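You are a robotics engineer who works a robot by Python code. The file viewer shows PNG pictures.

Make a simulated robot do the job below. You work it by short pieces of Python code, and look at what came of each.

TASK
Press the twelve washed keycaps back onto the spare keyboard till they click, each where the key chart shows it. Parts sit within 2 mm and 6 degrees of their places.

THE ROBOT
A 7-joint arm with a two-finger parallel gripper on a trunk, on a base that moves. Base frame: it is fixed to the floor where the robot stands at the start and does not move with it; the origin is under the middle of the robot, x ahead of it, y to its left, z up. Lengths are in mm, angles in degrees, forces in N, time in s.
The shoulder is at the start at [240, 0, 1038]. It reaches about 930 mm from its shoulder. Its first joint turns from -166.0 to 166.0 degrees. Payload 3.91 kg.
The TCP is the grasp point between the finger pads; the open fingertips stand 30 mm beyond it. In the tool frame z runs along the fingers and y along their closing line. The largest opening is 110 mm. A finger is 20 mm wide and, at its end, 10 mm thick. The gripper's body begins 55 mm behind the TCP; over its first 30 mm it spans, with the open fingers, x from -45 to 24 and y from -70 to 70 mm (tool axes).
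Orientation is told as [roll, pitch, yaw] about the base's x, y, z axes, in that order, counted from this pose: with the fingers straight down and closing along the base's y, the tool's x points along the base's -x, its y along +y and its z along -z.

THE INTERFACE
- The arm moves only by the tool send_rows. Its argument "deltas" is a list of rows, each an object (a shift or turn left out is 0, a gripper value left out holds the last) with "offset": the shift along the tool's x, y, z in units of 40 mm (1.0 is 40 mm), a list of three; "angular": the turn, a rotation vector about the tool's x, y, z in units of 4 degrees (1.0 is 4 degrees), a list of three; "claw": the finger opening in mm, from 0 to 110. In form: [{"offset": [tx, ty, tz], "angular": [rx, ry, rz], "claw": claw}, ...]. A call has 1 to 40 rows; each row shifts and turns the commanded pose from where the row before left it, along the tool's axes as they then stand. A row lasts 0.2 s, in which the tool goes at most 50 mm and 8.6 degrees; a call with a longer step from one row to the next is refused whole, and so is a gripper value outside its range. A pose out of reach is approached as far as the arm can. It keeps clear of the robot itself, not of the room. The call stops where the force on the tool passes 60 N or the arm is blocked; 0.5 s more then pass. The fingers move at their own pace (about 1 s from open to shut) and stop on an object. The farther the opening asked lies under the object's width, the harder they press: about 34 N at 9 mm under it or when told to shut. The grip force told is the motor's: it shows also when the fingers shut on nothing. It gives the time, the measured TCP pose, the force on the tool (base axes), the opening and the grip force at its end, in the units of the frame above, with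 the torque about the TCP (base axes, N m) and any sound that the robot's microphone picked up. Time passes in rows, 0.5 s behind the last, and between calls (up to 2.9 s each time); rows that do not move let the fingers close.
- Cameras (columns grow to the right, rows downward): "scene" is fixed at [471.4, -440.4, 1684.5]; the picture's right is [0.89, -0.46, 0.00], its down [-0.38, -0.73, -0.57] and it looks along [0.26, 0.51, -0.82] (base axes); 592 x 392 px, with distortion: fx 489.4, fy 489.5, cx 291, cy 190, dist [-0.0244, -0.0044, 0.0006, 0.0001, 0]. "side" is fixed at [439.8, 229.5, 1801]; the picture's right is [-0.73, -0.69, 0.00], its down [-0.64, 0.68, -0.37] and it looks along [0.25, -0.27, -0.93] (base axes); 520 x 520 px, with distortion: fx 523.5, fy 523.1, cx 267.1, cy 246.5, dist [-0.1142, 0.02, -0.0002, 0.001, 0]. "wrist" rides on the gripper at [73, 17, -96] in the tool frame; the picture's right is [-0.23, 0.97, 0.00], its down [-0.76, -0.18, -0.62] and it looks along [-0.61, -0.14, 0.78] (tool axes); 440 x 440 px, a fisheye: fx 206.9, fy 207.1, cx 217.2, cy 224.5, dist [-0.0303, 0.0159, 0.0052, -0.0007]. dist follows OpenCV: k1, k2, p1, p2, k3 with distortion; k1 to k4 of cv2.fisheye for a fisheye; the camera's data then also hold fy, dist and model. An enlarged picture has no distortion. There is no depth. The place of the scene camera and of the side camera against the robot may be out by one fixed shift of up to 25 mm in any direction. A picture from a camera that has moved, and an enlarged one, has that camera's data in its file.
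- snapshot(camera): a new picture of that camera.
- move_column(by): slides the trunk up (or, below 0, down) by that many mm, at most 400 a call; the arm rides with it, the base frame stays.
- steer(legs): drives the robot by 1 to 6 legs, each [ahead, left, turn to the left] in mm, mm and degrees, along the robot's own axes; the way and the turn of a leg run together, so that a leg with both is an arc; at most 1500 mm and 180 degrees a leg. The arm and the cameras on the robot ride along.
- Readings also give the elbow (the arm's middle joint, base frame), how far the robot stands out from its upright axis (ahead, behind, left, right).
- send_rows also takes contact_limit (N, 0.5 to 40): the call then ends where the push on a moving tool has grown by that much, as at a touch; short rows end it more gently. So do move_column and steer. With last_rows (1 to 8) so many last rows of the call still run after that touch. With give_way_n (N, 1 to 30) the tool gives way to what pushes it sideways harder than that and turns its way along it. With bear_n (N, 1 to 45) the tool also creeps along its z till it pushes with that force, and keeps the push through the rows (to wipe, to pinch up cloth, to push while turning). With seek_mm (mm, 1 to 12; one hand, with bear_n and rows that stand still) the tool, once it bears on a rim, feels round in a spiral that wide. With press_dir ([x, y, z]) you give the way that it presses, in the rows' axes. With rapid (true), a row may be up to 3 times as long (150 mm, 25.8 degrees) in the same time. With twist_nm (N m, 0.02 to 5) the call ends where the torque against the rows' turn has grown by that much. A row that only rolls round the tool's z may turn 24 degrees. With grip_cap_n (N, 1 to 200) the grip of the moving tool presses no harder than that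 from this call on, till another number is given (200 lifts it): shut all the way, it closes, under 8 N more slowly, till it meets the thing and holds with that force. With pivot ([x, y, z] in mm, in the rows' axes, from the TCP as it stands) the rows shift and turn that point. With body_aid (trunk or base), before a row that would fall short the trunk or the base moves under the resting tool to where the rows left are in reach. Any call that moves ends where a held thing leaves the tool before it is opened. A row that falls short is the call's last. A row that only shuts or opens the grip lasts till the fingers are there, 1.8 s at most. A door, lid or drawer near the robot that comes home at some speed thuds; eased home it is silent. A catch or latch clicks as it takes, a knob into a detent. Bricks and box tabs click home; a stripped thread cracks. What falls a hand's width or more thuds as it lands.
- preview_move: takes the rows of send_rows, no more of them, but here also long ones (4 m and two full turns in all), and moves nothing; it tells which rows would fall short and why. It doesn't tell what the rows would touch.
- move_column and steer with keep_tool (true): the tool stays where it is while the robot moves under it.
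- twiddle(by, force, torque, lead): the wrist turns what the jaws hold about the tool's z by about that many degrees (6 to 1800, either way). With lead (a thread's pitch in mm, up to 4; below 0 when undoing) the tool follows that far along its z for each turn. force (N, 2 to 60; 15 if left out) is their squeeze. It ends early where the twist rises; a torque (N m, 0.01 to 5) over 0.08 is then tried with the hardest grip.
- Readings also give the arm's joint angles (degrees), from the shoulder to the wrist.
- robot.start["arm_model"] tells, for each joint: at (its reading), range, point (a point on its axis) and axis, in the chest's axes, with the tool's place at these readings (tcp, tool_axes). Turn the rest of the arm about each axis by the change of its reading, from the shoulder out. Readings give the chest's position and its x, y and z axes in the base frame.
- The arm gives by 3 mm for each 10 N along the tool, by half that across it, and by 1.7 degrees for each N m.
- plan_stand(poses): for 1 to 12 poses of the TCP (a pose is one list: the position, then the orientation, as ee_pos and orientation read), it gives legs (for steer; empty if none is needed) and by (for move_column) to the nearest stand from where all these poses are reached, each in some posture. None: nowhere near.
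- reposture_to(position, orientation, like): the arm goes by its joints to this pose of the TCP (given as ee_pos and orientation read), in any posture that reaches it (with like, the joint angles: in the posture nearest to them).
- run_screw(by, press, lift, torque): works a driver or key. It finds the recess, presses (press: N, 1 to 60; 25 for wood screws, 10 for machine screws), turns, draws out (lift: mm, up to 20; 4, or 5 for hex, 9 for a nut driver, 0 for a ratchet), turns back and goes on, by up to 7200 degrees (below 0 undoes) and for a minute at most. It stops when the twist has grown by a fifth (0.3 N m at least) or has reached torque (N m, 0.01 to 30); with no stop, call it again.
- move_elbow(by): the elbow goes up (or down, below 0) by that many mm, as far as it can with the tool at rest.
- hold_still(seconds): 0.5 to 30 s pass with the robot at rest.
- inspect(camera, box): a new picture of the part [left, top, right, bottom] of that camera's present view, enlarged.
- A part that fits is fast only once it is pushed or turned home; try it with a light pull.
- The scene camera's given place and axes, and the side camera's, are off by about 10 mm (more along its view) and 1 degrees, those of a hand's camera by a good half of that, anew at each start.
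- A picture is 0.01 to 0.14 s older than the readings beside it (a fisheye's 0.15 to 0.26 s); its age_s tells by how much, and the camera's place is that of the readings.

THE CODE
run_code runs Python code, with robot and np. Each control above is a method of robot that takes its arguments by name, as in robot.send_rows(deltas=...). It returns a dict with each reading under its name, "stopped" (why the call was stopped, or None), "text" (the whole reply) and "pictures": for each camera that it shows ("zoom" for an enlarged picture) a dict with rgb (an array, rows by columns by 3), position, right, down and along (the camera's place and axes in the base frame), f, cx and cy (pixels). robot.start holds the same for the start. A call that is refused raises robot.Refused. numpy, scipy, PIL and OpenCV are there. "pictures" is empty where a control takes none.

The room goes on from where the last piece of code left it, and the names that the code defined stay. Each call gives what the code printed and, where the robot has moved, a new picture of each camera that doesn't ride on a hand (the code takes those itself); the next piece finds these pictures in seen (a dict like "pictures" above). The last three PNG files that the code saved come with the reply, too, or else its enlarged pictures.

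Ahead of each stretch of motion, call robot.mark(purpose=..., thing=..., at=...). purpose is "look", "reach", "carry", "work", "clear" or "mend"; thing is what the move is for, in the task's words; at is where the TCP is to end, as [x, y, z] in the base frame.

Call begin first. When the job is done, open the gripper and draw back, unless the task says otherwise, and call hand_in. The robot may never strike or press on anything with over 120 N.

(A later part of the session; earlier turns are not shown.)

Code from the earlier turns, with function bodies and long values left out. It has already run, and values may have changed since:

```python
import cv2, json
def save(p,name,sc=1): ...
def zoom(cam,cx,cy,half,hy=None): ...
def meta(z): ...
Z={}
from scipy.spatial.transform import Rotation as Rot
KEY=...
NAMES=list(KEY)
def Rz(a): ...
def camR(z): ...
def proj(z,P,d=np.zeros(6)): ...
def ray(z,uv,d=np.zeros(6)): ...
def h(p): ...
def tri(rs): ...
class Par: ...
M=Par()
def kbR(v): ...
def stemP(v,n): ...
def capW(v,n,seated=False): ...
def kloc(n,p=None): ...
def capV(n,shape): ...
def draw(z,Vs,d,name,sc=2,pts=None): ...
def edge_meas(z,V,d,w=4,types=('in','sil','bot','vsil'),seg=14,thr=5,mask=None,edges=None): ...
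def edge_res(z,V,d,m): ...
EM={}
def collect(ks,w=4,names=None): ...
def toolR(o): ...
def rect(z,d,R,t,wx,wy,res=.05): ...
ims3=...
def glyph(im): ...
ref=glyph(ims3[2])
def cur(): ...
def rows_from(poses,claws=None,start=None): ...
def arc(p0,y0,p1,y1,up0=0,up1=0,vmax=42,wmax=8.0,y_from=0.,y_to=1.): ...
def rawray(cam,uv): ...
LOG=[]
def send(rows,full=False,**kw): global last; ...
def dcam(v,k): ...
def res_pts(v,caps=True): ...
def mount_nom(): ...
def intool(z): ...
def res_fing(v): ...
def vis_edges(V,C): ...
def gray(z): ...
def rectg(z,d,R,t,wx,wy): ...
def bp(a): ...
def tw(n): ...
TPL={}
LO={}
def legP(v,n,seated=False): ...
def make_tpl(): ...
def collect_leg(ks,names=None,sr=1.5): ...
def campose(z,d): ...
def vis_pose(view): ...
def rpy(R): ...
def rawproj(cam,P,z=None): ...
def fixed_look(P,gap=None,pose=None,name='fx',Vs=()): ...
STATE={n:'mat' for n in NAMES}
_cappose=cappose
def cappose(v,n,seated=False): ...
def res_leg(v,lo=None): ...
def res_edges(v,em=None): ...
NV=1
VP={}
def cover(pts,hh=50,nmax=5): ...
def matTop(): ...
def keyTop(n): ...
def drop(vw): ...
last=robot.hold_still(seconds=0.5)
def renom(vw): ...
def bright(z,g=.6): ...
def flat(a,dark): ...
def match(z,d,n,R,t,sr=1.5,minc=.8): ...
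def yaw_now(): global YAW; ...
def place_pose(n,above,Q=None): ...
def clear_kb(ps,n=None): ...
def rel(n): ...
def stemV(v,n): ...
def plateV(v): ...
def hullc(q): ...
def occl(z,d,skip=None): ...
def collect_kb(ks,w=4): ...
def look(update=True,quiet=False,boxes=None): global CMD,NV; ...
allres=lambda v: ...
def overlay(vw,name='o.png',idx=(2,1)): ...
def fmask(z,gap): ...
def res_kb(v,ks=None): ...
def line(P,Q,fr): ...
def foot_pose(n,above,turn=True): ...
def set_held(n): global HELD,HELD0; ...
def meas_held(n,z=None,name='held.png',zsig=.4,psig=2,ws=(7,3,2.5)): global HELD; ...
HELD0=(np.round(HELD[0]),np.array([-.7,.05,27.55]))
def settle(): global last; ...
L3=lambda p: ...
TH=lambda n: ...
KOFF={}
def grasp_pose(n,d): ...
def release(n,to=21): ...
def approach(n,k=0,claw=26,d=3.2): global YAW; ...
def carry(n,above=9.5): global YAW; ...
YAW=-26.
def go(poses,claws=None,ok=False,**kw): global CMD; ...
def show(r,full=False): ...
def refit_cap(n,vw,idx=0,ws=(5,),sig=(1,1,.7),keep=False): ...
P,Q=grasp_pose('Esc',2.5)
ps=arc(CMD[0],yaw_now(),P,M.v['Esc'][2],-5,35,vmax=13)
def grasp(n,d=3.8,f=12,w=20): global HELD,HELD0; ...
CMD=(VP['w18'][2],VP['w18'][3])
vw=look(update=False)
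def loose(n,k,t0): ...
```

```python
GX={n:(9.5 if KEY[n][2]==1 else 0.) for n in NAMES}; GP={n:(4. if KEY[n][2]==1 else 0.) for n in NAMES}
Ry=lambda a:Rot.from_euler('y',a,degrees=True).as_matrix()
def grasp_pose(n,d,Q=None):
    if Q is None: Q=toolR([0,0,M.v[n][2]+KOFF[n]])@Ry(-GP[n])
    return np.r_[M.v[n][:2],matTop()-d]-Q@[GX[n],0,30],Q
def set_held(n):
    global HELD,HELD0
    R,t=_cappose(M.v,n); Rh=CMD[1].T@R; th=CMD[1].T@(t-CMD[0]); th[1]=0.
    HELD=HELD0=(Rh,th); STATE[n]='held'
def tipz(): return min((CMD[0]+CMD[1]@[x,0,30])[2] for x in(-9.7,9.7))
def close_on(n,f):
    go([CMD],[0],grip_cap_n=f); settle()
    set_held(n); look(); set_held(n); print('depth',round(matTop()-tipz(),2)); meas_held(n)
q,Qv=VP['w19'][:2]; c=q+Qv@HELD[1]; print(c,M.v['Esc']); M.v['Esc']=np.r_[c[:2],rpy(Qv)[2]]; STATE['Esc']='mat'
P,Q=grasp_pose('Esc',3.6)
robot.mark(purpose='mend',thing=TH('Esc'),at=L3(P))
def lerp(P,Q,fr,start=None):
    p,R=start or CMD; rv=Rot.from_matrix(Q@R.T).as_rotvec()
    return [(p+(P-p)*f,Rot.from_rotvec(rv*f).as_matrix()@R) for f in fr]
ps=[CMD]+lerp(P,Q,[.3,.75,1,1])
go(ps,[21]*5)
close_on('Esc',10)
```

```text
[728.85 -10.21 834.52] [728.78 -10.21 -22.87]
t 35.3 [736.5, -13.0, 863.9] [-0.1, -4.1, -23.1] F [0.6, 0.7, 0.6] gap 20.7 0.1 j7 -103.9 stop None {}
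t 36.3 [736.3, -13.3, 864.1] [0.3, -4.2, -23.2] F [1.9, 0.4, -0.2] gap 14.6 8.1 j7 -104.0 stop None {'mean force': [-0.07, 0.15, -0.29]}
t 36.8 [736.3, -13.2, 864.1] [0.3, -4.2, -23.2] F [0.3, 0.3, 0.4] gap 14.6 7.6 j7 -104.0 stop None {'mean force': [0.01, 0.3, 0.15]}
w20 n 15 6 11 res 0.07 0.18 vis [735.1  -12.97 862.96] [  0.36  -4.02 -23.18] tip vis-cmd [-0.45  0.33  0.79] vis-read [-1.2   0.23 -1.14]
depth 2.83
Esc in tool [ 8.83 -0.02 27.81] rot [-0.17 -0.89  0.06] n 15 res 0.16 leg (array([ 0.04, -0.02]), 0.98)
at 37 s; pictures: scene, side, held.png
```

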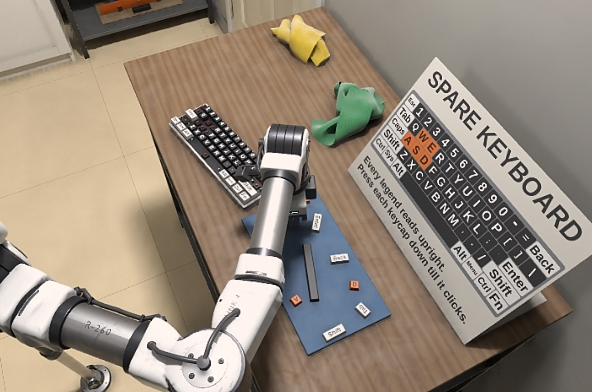

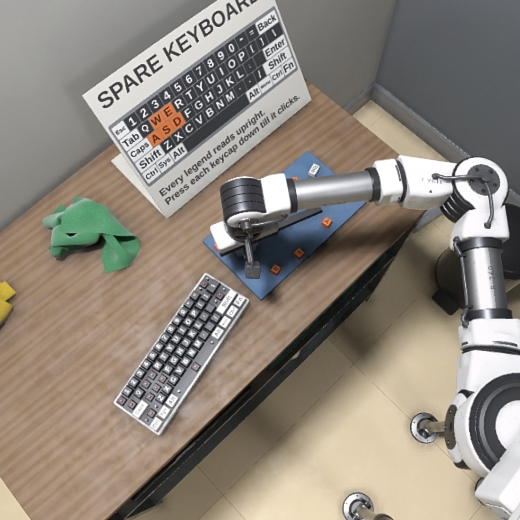

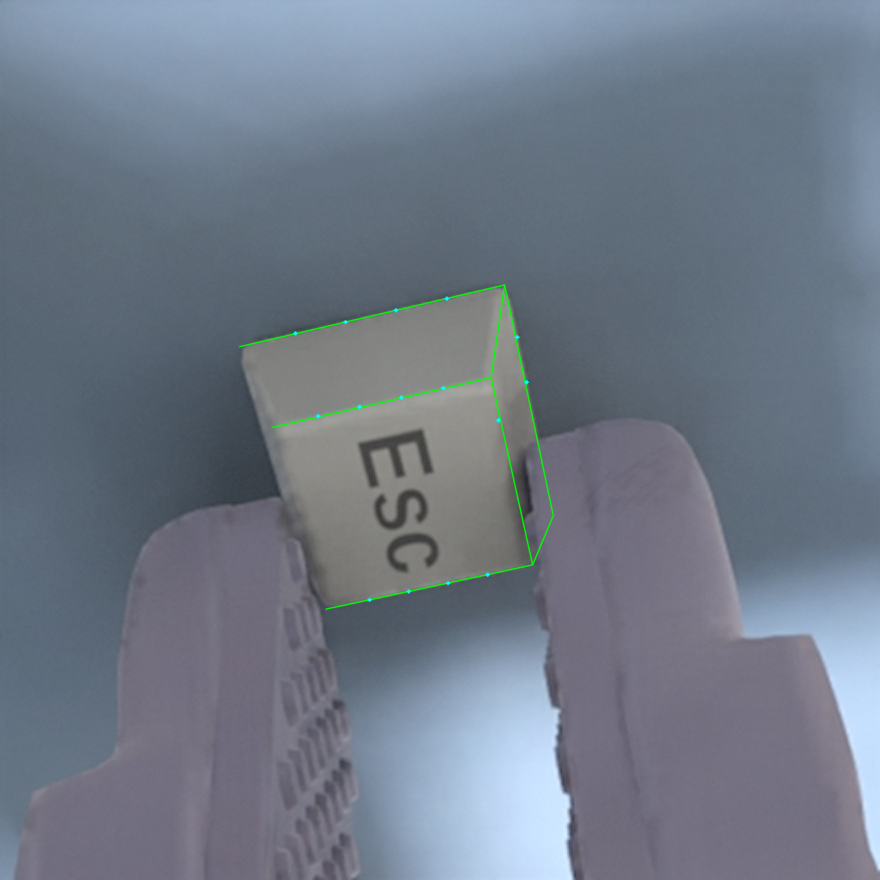

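```python
from math import comb
def split(Q,ynear):
    x=Q[:,1]; y=np.degrees(np.arctan2(x[1],x[0]))-90; y+=360*round((ynear-y)/360)
    return y,Rot.from_matrix(toolR([0,0,y]).T@Q).as_rotvec()
def arc2(P1,Q1,y1n,up0,up1,vmax=42,wmax=8.0,y_from=.1,y_to=.9,start=None):
    p0,Q0=start or CMD; y0,e0=split(Q0,YAW); y1,e1=split(Q1,y1n); s=np.linspace(0,1,601)[:,None]
    a=p0+[0,0,up0]; b=P1+[0,0,up1]; cp=[p0,a,a,b,b,P1]
    P=sum(comb(5,i)*s**i*(1-s)**(5-i)*cp[i] for i in range(6))
    u=np.clip((s[:,0]-y_from)/(y_to-y_from),0,1); u=3*u*u-2*u**3
    c=np.r_[0,np.cumsum(np.maximum(np.linalg.norm(np.diff(P,axis=0),axis=1)/vmax,abs(np.diff(u)*(y1-y0))/wmax))]
    n=2
    while True:
        w=np.minimum(1,np.minimum((np.arange(1,n+1)-.4)/3.,(np.arange(n,0,-1)-.4)/4.))
        if w.sum()>=c[-1]: break
        n+=1
    out=[]
    for x in np.cumsum(w)/w.sum()*c[-1]:
        f=np.interp(x,c,u); out.append((np.array([np.interp(x,c,P[:,k]) for k in range(3)]),toolR([0,0,y0+(y1-y0)*f])@Rot.from_rotvec(e0+(e1-e0)*f).as_matrix()))
    return out
def place_pose(n,above):
    Rk,t=_cappose(M.v,n,True); Q=Rk@HELD0[0].T
    return t+[0,0,above]-Q@HELD[1],Q
def carry(n,above=9.5):
    global YAW
    y1=M.v['kb'][3]+KOFF[n]; P,Q=place_pose(n,above)
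    ps=arc2(P,Q,y1,75,45)
    ck=clear_kb(ps,n); rows=rows_from(ps,None,CMD); pv=robot.preview_move(deltas=rows)['text']; print(len(ps),pv,'clear',ck[:3],ck[-4:])
    assert pv.startswith('every row') and ck[:-2].min()>8
    robot.mark(purpose='carry',thing=TH(n),at=L3(place_pose(n,2)[0]))
    go(ps); YAW=y1
    settle(); look(); meas_held(n,psig=4); rel(n)
carry('Esc')
```

```text
14 every row is in reach clear [53.04 52.13 45.83] [32.52 20.56  5.93  0.12]
t 40.0 [695.1, 338.7, 884.6] [0.5, -4.4, -79.1] F [0.5, 0.5, 0.2] gap 14.6 7.8 j7 -20.0 stop None {}
t 40.5 [695.2, 338.9, 884.7] [0.5, -4.3, -79.1] F [-0.6, -0.3, 0.6] gap 14.6 8.3 j7 -20.1 stop None {'mean force': [-0.07, 0.26, -0.06]}
w21 n 11 0 30 res 0.19 0.14 vis [694.73 339.39 883.58] [  0.62  -4.26 -79.05] tip vis-cmd [-0.18  0.45 -2.2 ] vis-read [-0.47  0.49 -1.12]
Esc in tool [ 8.91  0.04 27.77] rot [-0.12 -2.03  0.1 ] n 15 res 0.22 leg (array([ 0.15, -0.07]), 0.97)
cap foot vs seat (u,v,z) [-0.25 -0.01  7.31] rot [ 0.31 -2.24 -0.02] tips above key tops 5.09
at 41 s; pictures: scene, side, held.png
```

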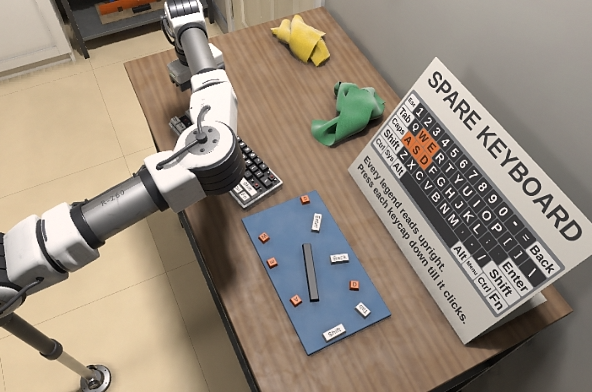

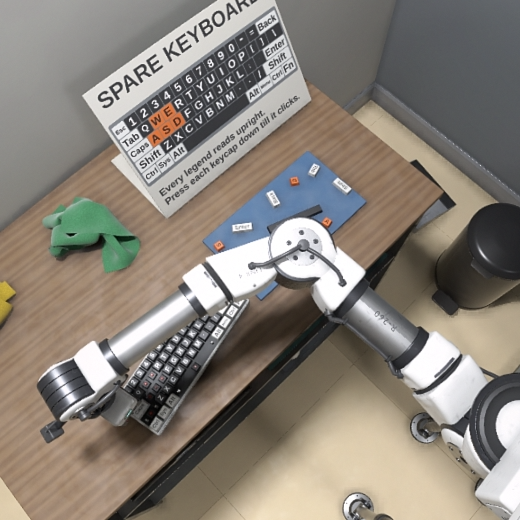

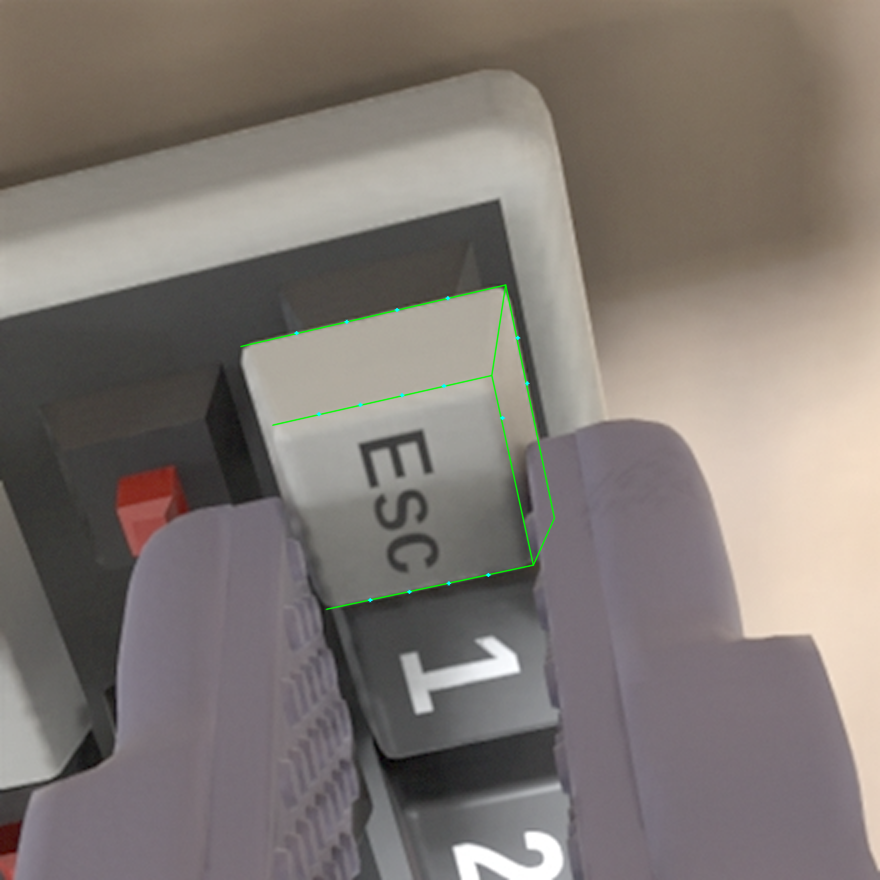

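```python
def rel(n):
    Rk,t=_cappose(M.v,n,True); R=CMD[1]@HELD[0]; c=CMD[0]+CMD[1]@HELD[1]
    b=c-R[:,2]*M.v['shape'][2]; e=Rk.T@(b-t)+[0,0,M.v['shape'][2]]
    print('cap foot vs seat (u,v,z)',e,'rot',np.degrees(Rot.from_matrix(Rk.T@R).as_rotvec()),'tips above key tops',round(tipz()-keyTop(n)[2],2)); return e
def lower(n,tip=.6):
    e=rel(n); above=e[2]-(tipz()-keyTop(n)[2]-tip)
    go(line(*foot_pose(n,above,False),[.3,.65,.9,1]),contact_limit=3,ok=True)
    settle(); look(); meas_held(n,psig=.6); return rel(n)
meas_held('Esc',psig=.6,name=None)
e=lower('Esc',.3)
```

```text
Esc in tool [ 8.85  0.03 27.74] rot [-0.13 -0.4   0.11] n 15 res 0.55 leg (array([ 0.05, -0.06]), 0.97)
cap foot vs seat (u,v,z) [-0.43 -0.01  7.34] rot [ 0.32 -0.61 -0.01] tips above key tops 4.37
t 41.5 [694.1, 338.7, 880.3] [0.5, -4.3, -79.1] F [-0.3, 0.0, 0.3] gap 14.6 8.0 j7 -20.0 stop None {}
t 42.0 [694.1, 338.6, 880.5] [0.5, -4.3, -79.1] F [0.8, -0.5, 1.0] gap 14.6 8.8 j7 -20.0 stop None {'mean force': [0.03, -0.19, 0.02]}
w22 n 10 0 26 res 0.18 0.13 vis [694.79 339.35 879.78] [  0.57  -4.24 -79.04] tip vis-cmd [-0.06  0.38  0.26] vis-read [ 0.69  0.75 -0.72]
Esc in tool [ 8.86  0.01 27.73] rot [-0.15 -0.41  0.08] n 14 res 0.53 leg (array([ 0.04, -0.03]), 0.98)
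cap foot vs seat (u,v,z) [-0.39 -0.01  3.54] rot [ 0.29 -0.6   0.03] tips above key tops 0.56
at 42 s; pictures: scene, side, held.png
```

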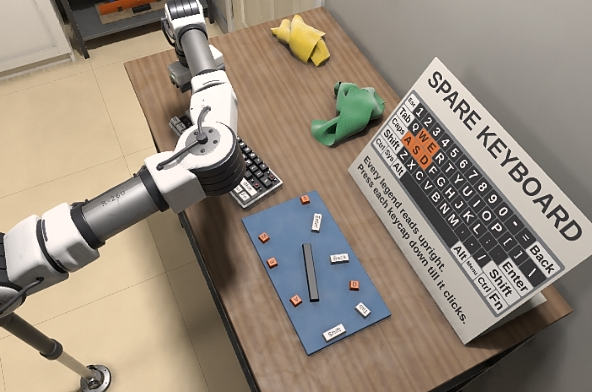

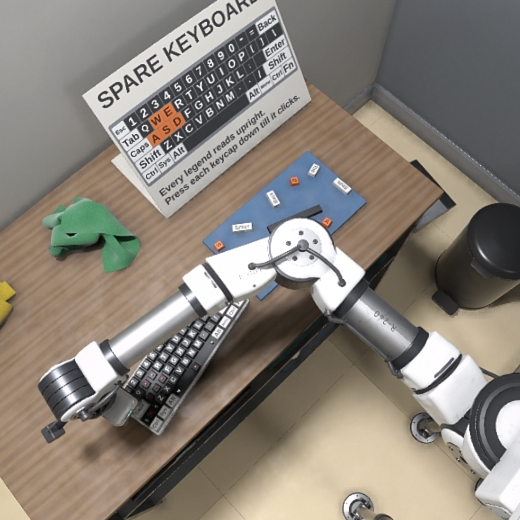

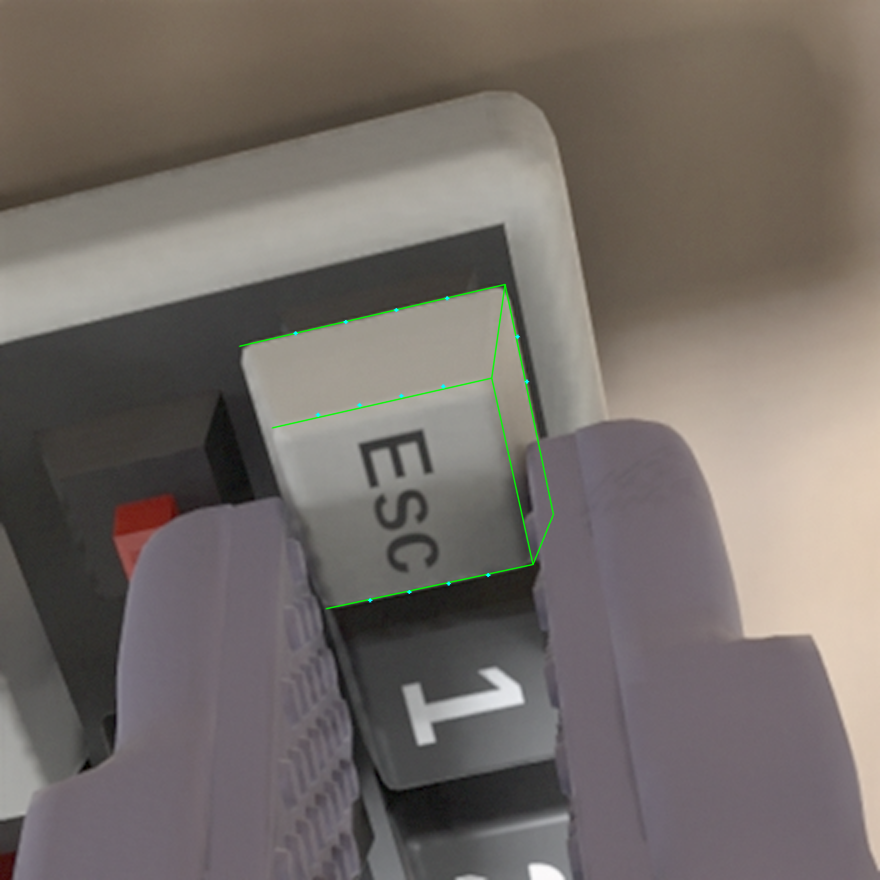

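```python
def meas_set(n,z0=1.,name='set.png',ws=(8,4,2.5),k=None):
    k=k or 'w%d_0'%NV; z=Z[k]; y=bright(z); d=dcam(M.v,k); Rk,t=_cappose(M.v,n,True)
    y['mask']=fmask(z,z['gap'])
    H=Par(); H.add('x',[0,0,z0,0,0,0],[.4,.4,2,2,2,3])
    pose=lambda v:(Rk@Rot.from_rotvec(np.radians(v['x'][3:])).as_matrix(),t+Rk@v['x'][:3])
    VV=lambda v:capV(n,M.v['shape'])@pose(v)[0].T+pose(v)[1]
    LP=lambda v:pose(v)[1]+pose(v)[0][:,2]*M.v['leg'][2]
    for w in ws:
        lg=match(y,d,n,pose(H.v)[0],LP(H.v),3.,.6) if n in TPL else None
        m=edge_meas(y,VV(H.v),d,w=w,thr=2.5,mask=y['mask'],types=('in','sil'))
        f=lambda v:np.r_[edge_res(y,VV(v),d,m)/1.5 if len(m) and (w<5 or not lg) else [],(proj(y,LP(v),d)[0]-lg[0])/.5 if lg else []]
        H.solve(f,['x'],loss='cauchy' if w<5 else 'soft')
    print(n,'on stem: u,v,z',H.v['x'][:3],'rot',H.v['x'][3:],'n',len(m),'leg',lg and round(float(lg[2]),2))
    if name: draw(y,[VV(H.v)],d,name,pts=m[:,3:5] if len(m) else None)
    return H.v['x']
def letgo(n,to=19.5):
    robot.mark(purpose='clear',thing=TH(n),at=L3(CMD[0]))
    go([CMD],[to]); STATE[n]='set'; look(); return meas_set(n)
x=letgo('Esc')
```

```text
t 42.8 [693.3, 340.0, 880.6] [0.5, -4.3, -79.0] F [0.2, -0.9, 0.4] gap 19.6 0.0 j7 -20.0 stop None {'mean force': [-0.08, 0.05, -0.11]}
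w23 n 16 0 26 res 0.12 0.21 vis [694.78 339.42 878.79] [  0.58  -4.25 -79.01] tip vis-cmd [-0.01  0.07 -0.99] vis-read [ 1.48 -0.58 -1.81]
Esc on stem: u,v,z [-0.17  0.09  1.34] rot [ 0.2  -1.45  0.14] n 12 leg 0.97
at 43 s; pictures: scene, side, set.png
```

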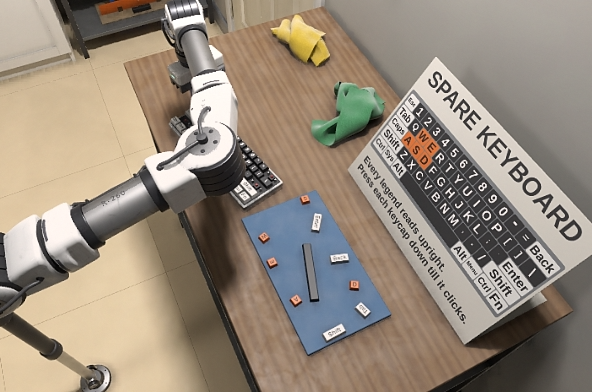

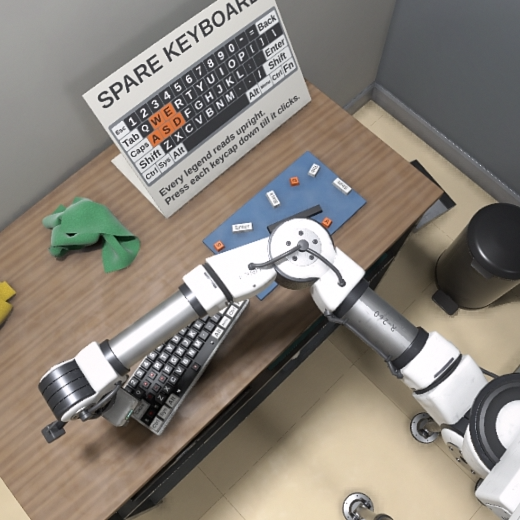

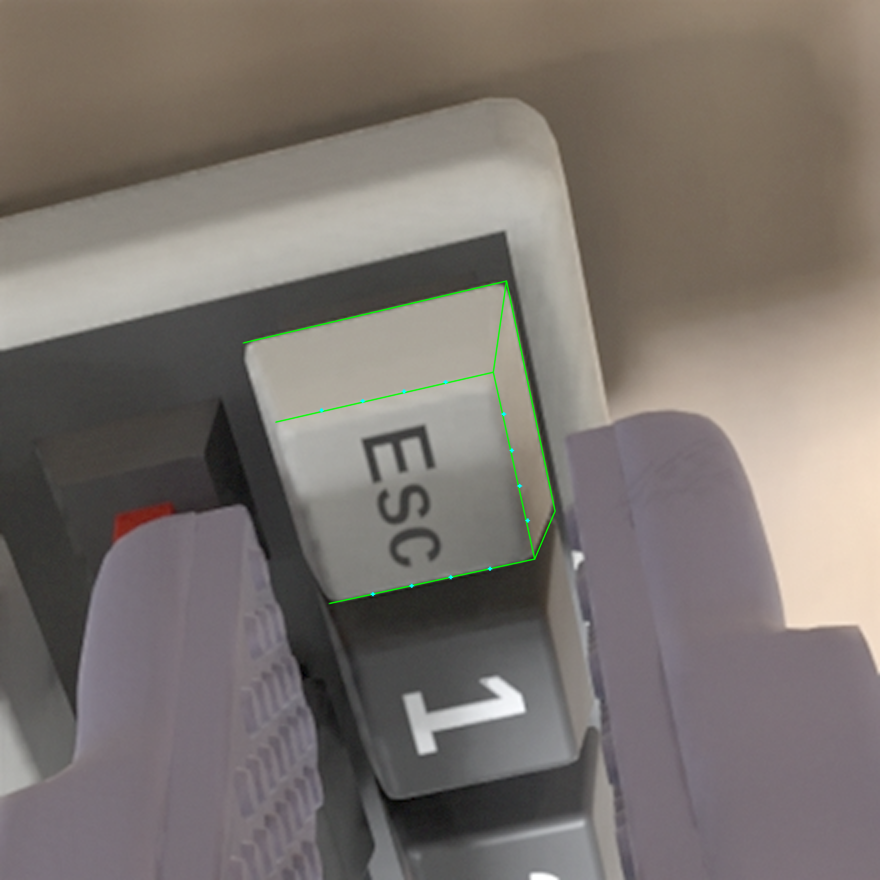

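```python
def over(n,du=0.,hgt=4.5):
    Q=toolR([0,0,M.v['kb'][3]+KOFF[n]]); P=keyTop(n)+kbR(M.v)[:,0]*du+[0,0,30+hgt]
    robot.mark(purpose='work',thing=TH(n),at=L3(P-[0,0,hgt]))
    up=(CMD[0]+[0,0,keyTop(n)[2]+hgt+.5-tipz()],CMD[1])
    ps=[up]+lerp(P,Q,[.25,.65,1,1],up)
    go(ps,[None,None,0,0,0],grip_cap_n=12); look()
def press(n,du=0.,deep=5.5,lim=14):
    Q=CMD[1]; P=keyTop(n)+kbR(M.v)[:,0]*du-Q[:,2]*30; z0=CMD[0][2]-P[2]
    zs=[min(z0-.5,3.2)]+list(np.arange(1.5,-deep-.01,-1.4))
    r=go([(P+[0,0,z],Q) for z in zs],contact_limit=lim,ok=True)
    global_cmd=CMD; vw=look(); print('tips above key tops',round(tipz()-keyTop(n)[2],2),'lateral',(kbR(M.v).T@(CMD[0]+CMD[1][:,2]*30-keyTop(n)))[:2])
    globals()['CMD']=(CMD[0]-[0,0,max(0,r['wrist_force'][2])*.43],CMD[1])
    return r
over('Esc'); r=press('Esc')
save(bright(Z['w%d_0'%NV]),'p.png',2)
```

```text
t 44.3 [693.9, 346.8, 884.8] [0.1, 0.0, -79.1] F [0.6, 0.1, -0.7] gap 5.5 0.1 j7 -20.5 stop None {}
w24 n 7 0 20 res 0.1 0.11 vis [693.78 345.27 883.71] [  0.19   0.01 -79.06] tip vis-cmd [-0.05 -0.3   0.64] vis-read [-0.12 -1.53 -1.09]
t 45.9 [693.1, 346.6, 879.7] [0.3, 0.0, -79.1] F [0.7, -0.7, 11.8] gap 0.1 11.1 j7 -20.4 stop None {'heard': 'snap'}
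w25 n 8 0 33 res 0.13 0.11 vis [693.95 345.54 878.91] [  0.42   0.06 -79.03] tip vis-cmd [0.23 0.02 5.84] vis-read [ 0.85 -1.06 -0.79]
tips above key tops 0.33 lateral [0.03 0.21]
at 46 s; pictures: scene, side, p.png
```

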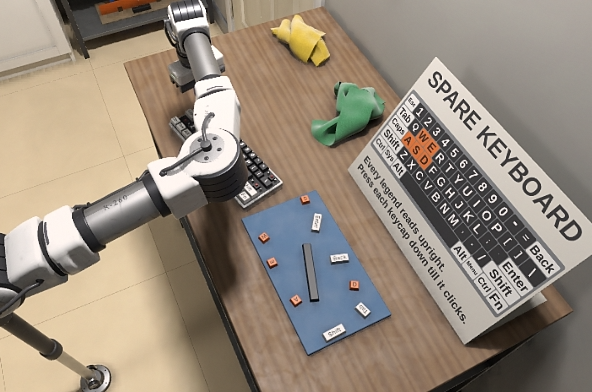

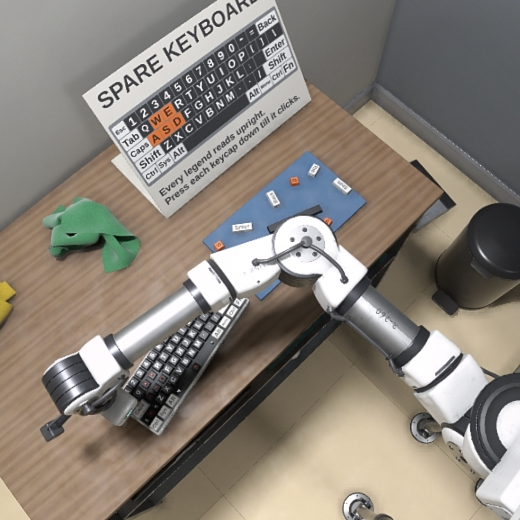

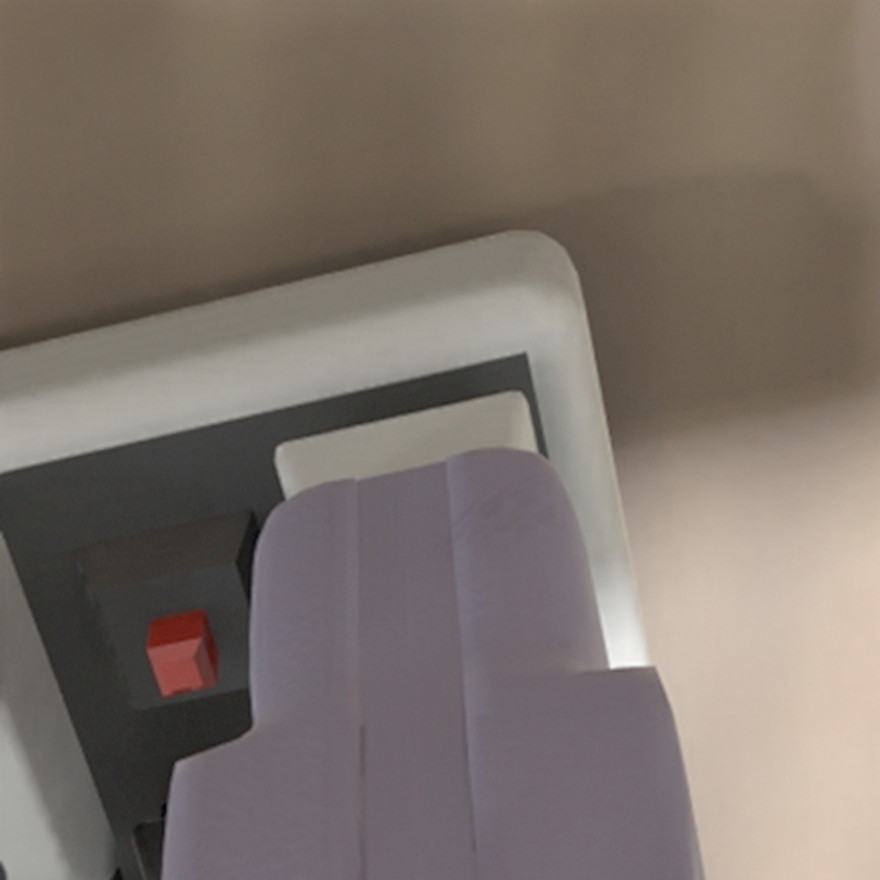

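```python
STATE['Esc']='on'
def approach(n,k=0,claw=25):
    global YAW
    KOFF[n]=k; y1=M.v[n][2]+k; P,Q=grasp_pose(n,-1.5)
    ps=arc2(P,Q,y1,55,65)
    ck=clear_kb(ps); rows=rows_from(ps,None,CMD); pv=robot.preview_move(deltas=rows)['text']; print(len(ps),pv,'min clear',ck[2:].min())
    assert pv.startswith('every row') and ck[2:].min()>8
    robot.mark(purpose='reach',thing=TH(n),at=L3(grasp_pose(n,3)[0]))
    go(ps,[None,None]+[claw]*(len(ps)-2)); YAW=y1
    settle(); vw=look(); refit_cap(n,vw)
def grasp(n,d=3.0,f=10):
    P,Q=grasp_pose(n,d,CMD[1])
    dy=(M.v[n][2]+KOFF[n]-split(Q,YAW)[0])
    if abs(dy)>.7: P,Q=grasp_pose(n,d,Rz(dy)@Q)
    ps=line(P,Q,[.55,.9,1,1,1])
    go(ps,[None]*4+[0],grip_cap_n=f); settle()
    set_held(n); look(); set_held(n); dep=matTop()-tipz(); print('depth',round(dep,2)); meas_held(n,psig=.6)
    return dep>2.0 and abs(last['mean force'][2])<1.3
approach('S',90); ok=grasp('S'); print(ok)
```

```text
14 every row is in reach min clear 36.53587628468028
t 49.0 [778.1, 10.2, 869.2] [-0.6, -4.4, -100.3] F [0.0, 0.1, -0.7] gap 24.9 0.1 j7 -30.8 stop None {}
t 49.5 [777.9, 10.2, 869.5] [-0.6, -4.4, -100.3] F [-0.4, -0.4, 0.2] gap 24.9 0.0 j7 -30.8 stop None {'mean force': [-0.13, -0.12, -0.05]}
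w26 n 14 8 11 res 0.1 0.15 vis [778.93   9.07 867.87] [  -0.46   -4.25 -100.17] tip vis-cmd [-0.38 -0.27  0.6 ] vis-read [ 1.03 -1.13 -1.63]
S seen vs model [ 0.04 -0.11  0.02] 21
t 51.4 [778.1, 10.2, 863.8] [-0.5, -4.3, -100.2] F [-0.5, 0.7, 1.1] gap 15.1 7.2 j7 -30.7 stop None {'mean force': [-0.02, 0.06, 0.16]}
t 51.9 [778.1, 10.2, 863.8] [-0.5, -4.3, -100.2] F [-0.8, 0.2, -0.4] gap 15.0 6.8 j7 -30.7 stop None {'mean force': [-0.12, -0.09, 0.47]}
w27 n 14 2 24 res 0.09 0.17 vis [778.89   9.2  862.49] [  -0.47   -4.15 -100.17] tip vis-cmd [-0.43 -0.07 -0.32] vis-read [ 0.79 -1.   -1.31]
depth 3.32
S in tool [ 9.32  0.05 27.41] rot [ 0.09  0.12 -0.01] n 16 res 0.35 leg (array([-0.  , -0.05]), 0.99)
True
at 52 s; pictures: scene, side, pre.png, held.png
```

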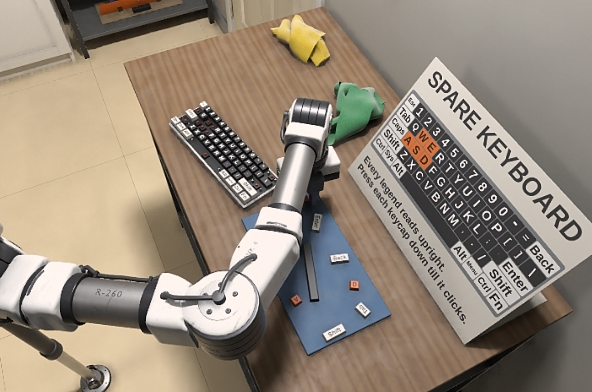

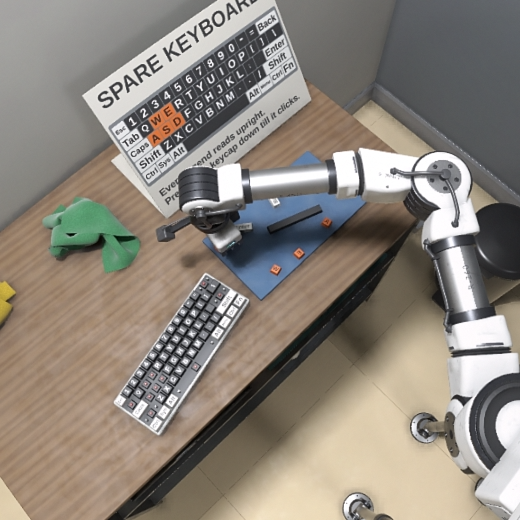

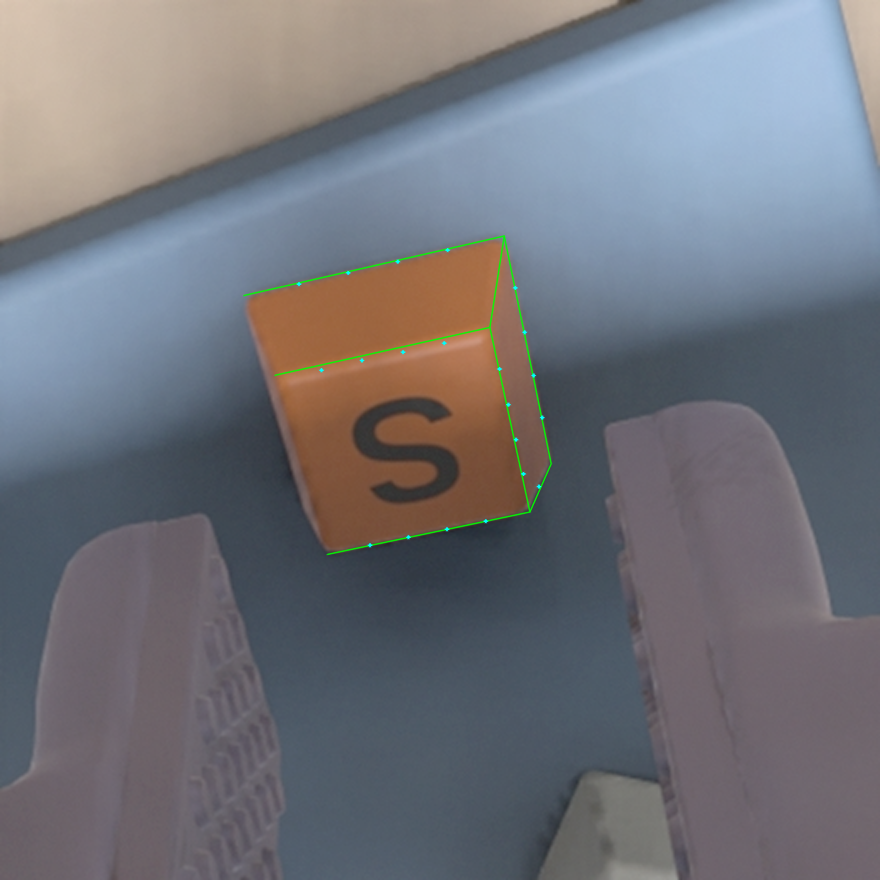

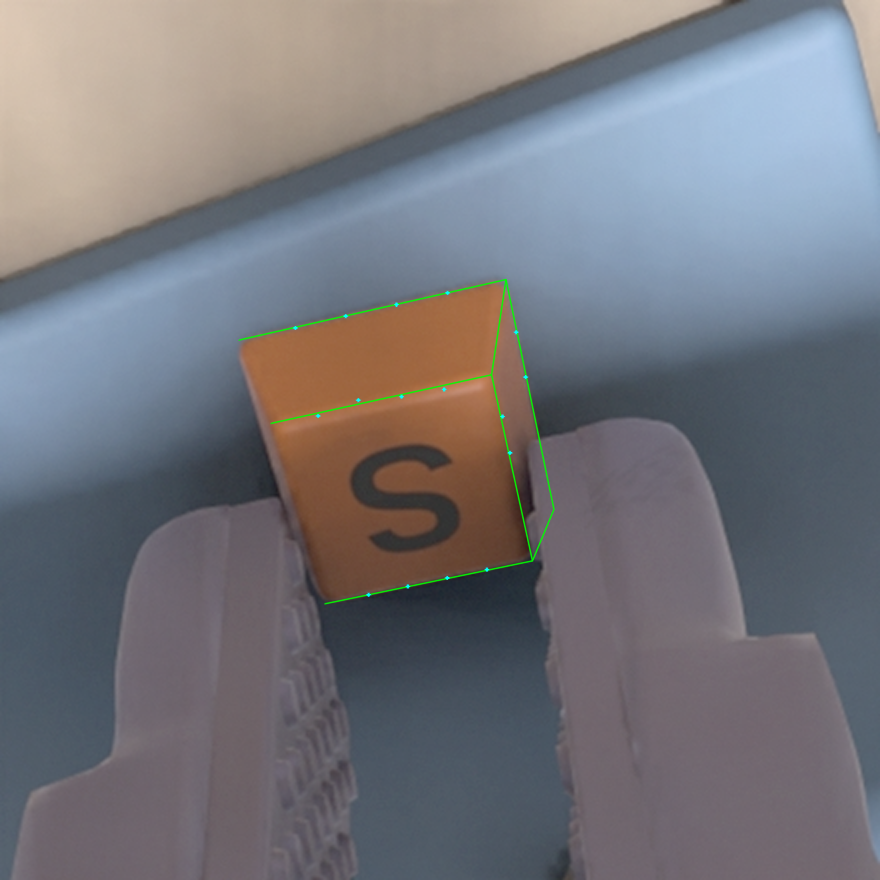

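```python
def carry(n,above=10):
    global YAW
    y1=M.v['kb'][3]+KOFF[n]; P,Q=place_pose(n,above)
    ps=arc2(P,Q,y1,75,45)
    ck=clear_kb(ps,n); rows=rows_from(ps,None,CMD); pv=robot.preview_move(deltas=rows)['text']; print(len(ps),pv,'clear',ck[:3],ck[-4:])
    assert pv.startswith('every row') and ck[:-2].min()>8
    robot.mark(purpose='carry',thing=TH(n),at=L3(place_pose(n,3)[0]))
    go(ps); YAW=y1
    settle(); look(); meas_held(n,psig=.8); return rel(n)
e=carry('S')
k='w%d_0'%NV; Rk=kbR(M.v); c=CMD[0]+CMD[1]@HELD[1]+[0,0,.7]
a=rect(bright(Z[k]),dcam(M.v,k),Rk,c,8,8); g=glyph(a)
print('as is',np.corrcoef(g.ravel(),ref.ravel())[0,1],'turned',np.corrcoef(g[::-1,::-1].ravel(),ref.ravel())[0,1])
save(np.hstack([a,ims3[2]]),'S2.png')
```

```text
19 every row is in reach clear [45.7  44.01 39.3 ] [31.83 22.35  6.88  0.75]
t 56.2 [673.9, 290.5, 886.5] [-0.9, -4.4, 11.0] F [0.1, -0.1, 0.0] gap 15.0 7.1 j7 -105.9 stop None {}
t 56.7 [673.9, 290.4, 886.2] [-0.7, -4.3, 11.0] F [0.2, -0.1, -0.4] gap 15.0 6.7 j7 -105.9 stop None {'mean force': [0.17, 0.26, 0.09]}
w28 n 46 0 60 res 0.08 0.18 vis [674.73 289.14 884.54] [-0.72 -4.2  11.01] tip vis-cmd [ 1.21  0.48 -1.39] vis-read [ 0.83 -1.26 -1.66]
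S in tool [ 9.51  0.03 27.3 ] rot [ 0.07 -0.4  -0.02] n 15 res 0.22 leg (array([0.01, 0.01]), 0.99)
cap foot vs seat (u,v,z) [-0.21  1.15  8.72] rot [ 0.37 -0.29 -0.08] tips above key tops 5.36
as is 0.9583319524991574 turned 0.7481428424143732
at 57 s; pictures: scene, side, held.png, S2.png
```

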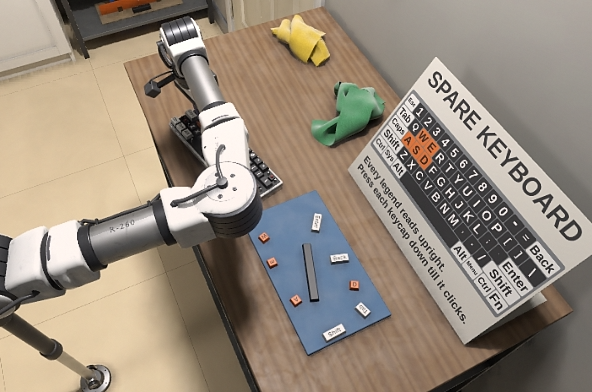

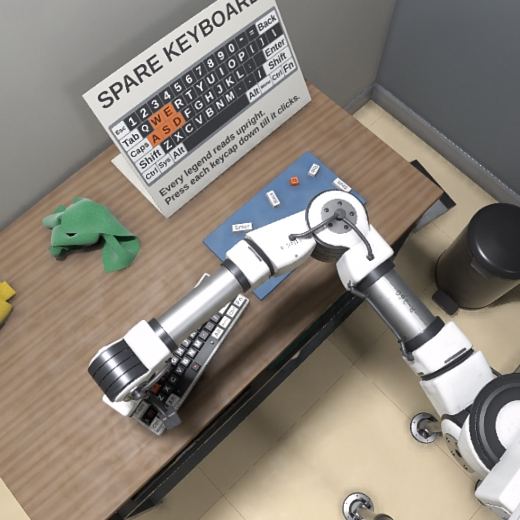

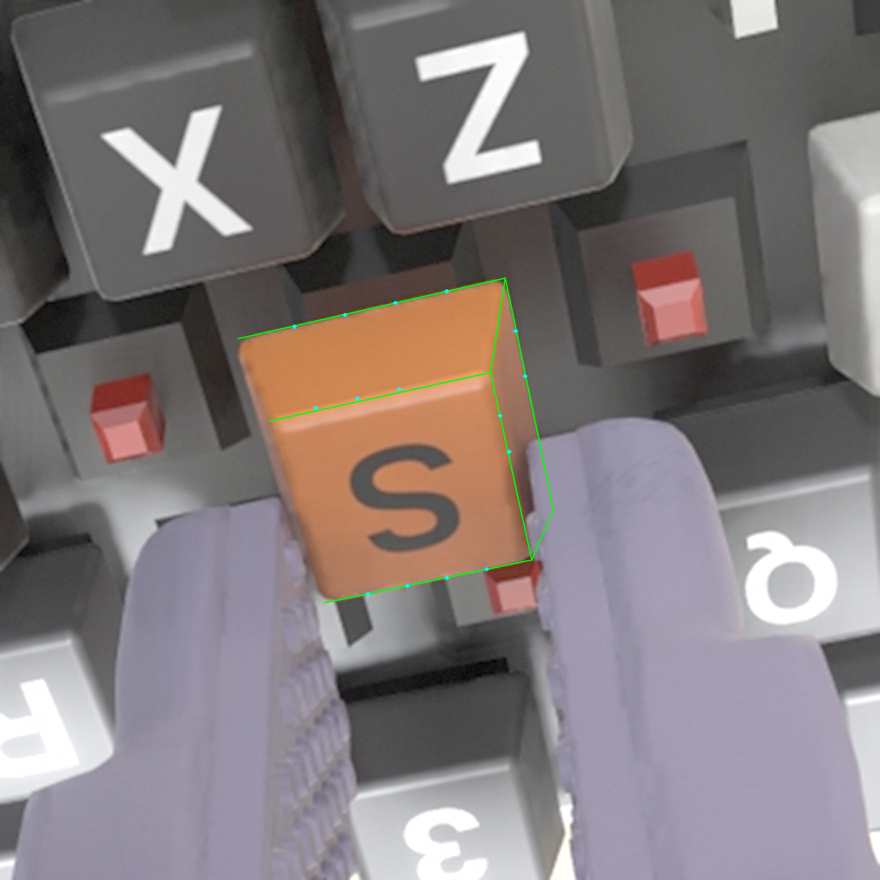

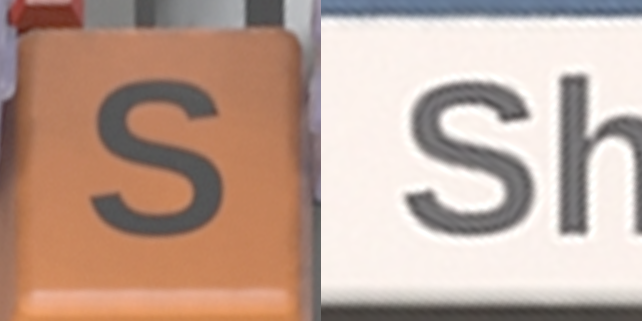

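```python
def set_down(n,tip=1.0,tol=.55):
    e=lower(n,tip)
    for i in range(2):
        if abs(e[:2]).max()<=tol: break
        t=tipz()-keyTop(n)[2]
        go([foot_pose(n,e[2]-max(0,t-tip),False)],contact_limit=3,ok=True); settle(); look(); meas_held(n,psig=.6); e=rel(n)
    assert abs(e[:2]).max()<=tol+.1 and e[2]<5.6
    x=letgo(n)
    assert x[2]<2.2 and abs(x[3:]).max()<3.5
    return x
def finish(n):
    over(n); r=press(n)
    assert 'snap' in str(r.get('heard'))
    STATE[n]='on'
set_down('S',.3); finish('S')
```

```text
cap foot vs seat (u,v,z) [-0.21  1.15  8.72] rot [ 0.37 -0.29 -0.08] tips above key tops 5.36
t 57.6 [672.2, 289.4, 881.3] [-0.7, -4.3, 11.0] F [-1.1, -0.2, 0.0] gap 15.0 6.7 j7 -105.6 stop None {}
t 58.1 [672.1, 289.5, 881.4] [-0.7, -4.3, 11.0] F [0.0, -0.5, 0.3] gap 15.0 6.7 j7 -105.6 stop None {'mean force': [-0.04, -0.2, 0.02]}
w29 n 64 3 47 res 0.08 0.17 vis [673.41 288.56 880.06] [-0.73 -4.19 11.02] tip vis-cmd [-0.24 -0.16  0.58] vis-read [ 1.31 -0.94 -1.34]
S in tool [ 9.56  0.02 27.28] rot [ 0.06 -0.33 -0.03] n 16 res 0.27 leg (array([0.  , 0.04]), 0.99)
cap foot vs seat (u,v,z) [ 0.12 -0.33  4.25] rot [ 0.3  -0.3  -0.06] tips above key tops 0.88
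t 58.7 [672.1, 289.4, 880.9] [-0.7, -4.3, 11.0] F [-0.7, 0.4, 0.3] gap 19.8 0.1 j7 -105.6 stop None {'mean force': [0.03, -0.16, 0.11]}
w30 n 69 0 64 res 0.07 0.18 vis [673.47 288.45 879.24] [-0.72 -4.2  11.  ] tip vis-cmd [ 0.06 -0.11 -0.82] vis-read [ 1.37 -0.95 -1.66]
S on stem: u,v,z [-0.25 -0.    1.33] rot [ 1.05 -0.04  0.22] n 12 leg 0.99
t 60.2 [664.9, 287.0, 884.7] [0.2, -0.1, 10.9] F [-0.4, -0.5, -0.3] gap 5.5 0.0 j7 -106.9 stop None {}
w31 n 72 0 54 res 0.08 0.17 vis [666.67 287.76 883.49] [ 0.19  0.04 11.  ] tip vis-cmd [0.19 0.92 0.44] vis-read [ 1.77  0.76 -1.21]
t 61.8 [665.4, 285.5, 880.0] [0.3, -0.2, 10.9] F [0.0, -1.4, 12.7] gap 0.1 10.1 j7 -106.9 stop None {'heard': 'snap'}
w32 n 57 0 44 res 0.08 0.18 vis [666.35 286.16 879.11] [ 0.23 -0.13 10.99] tip vis-cmd [-0.04 -0.65  6.06] vis-read [ 0.95  0.66 -0.89]
tips above key tops 0.53 lateral [ 0.63 -0.17]
at 62 s; pictures: scene, side, held.png, set.png
```

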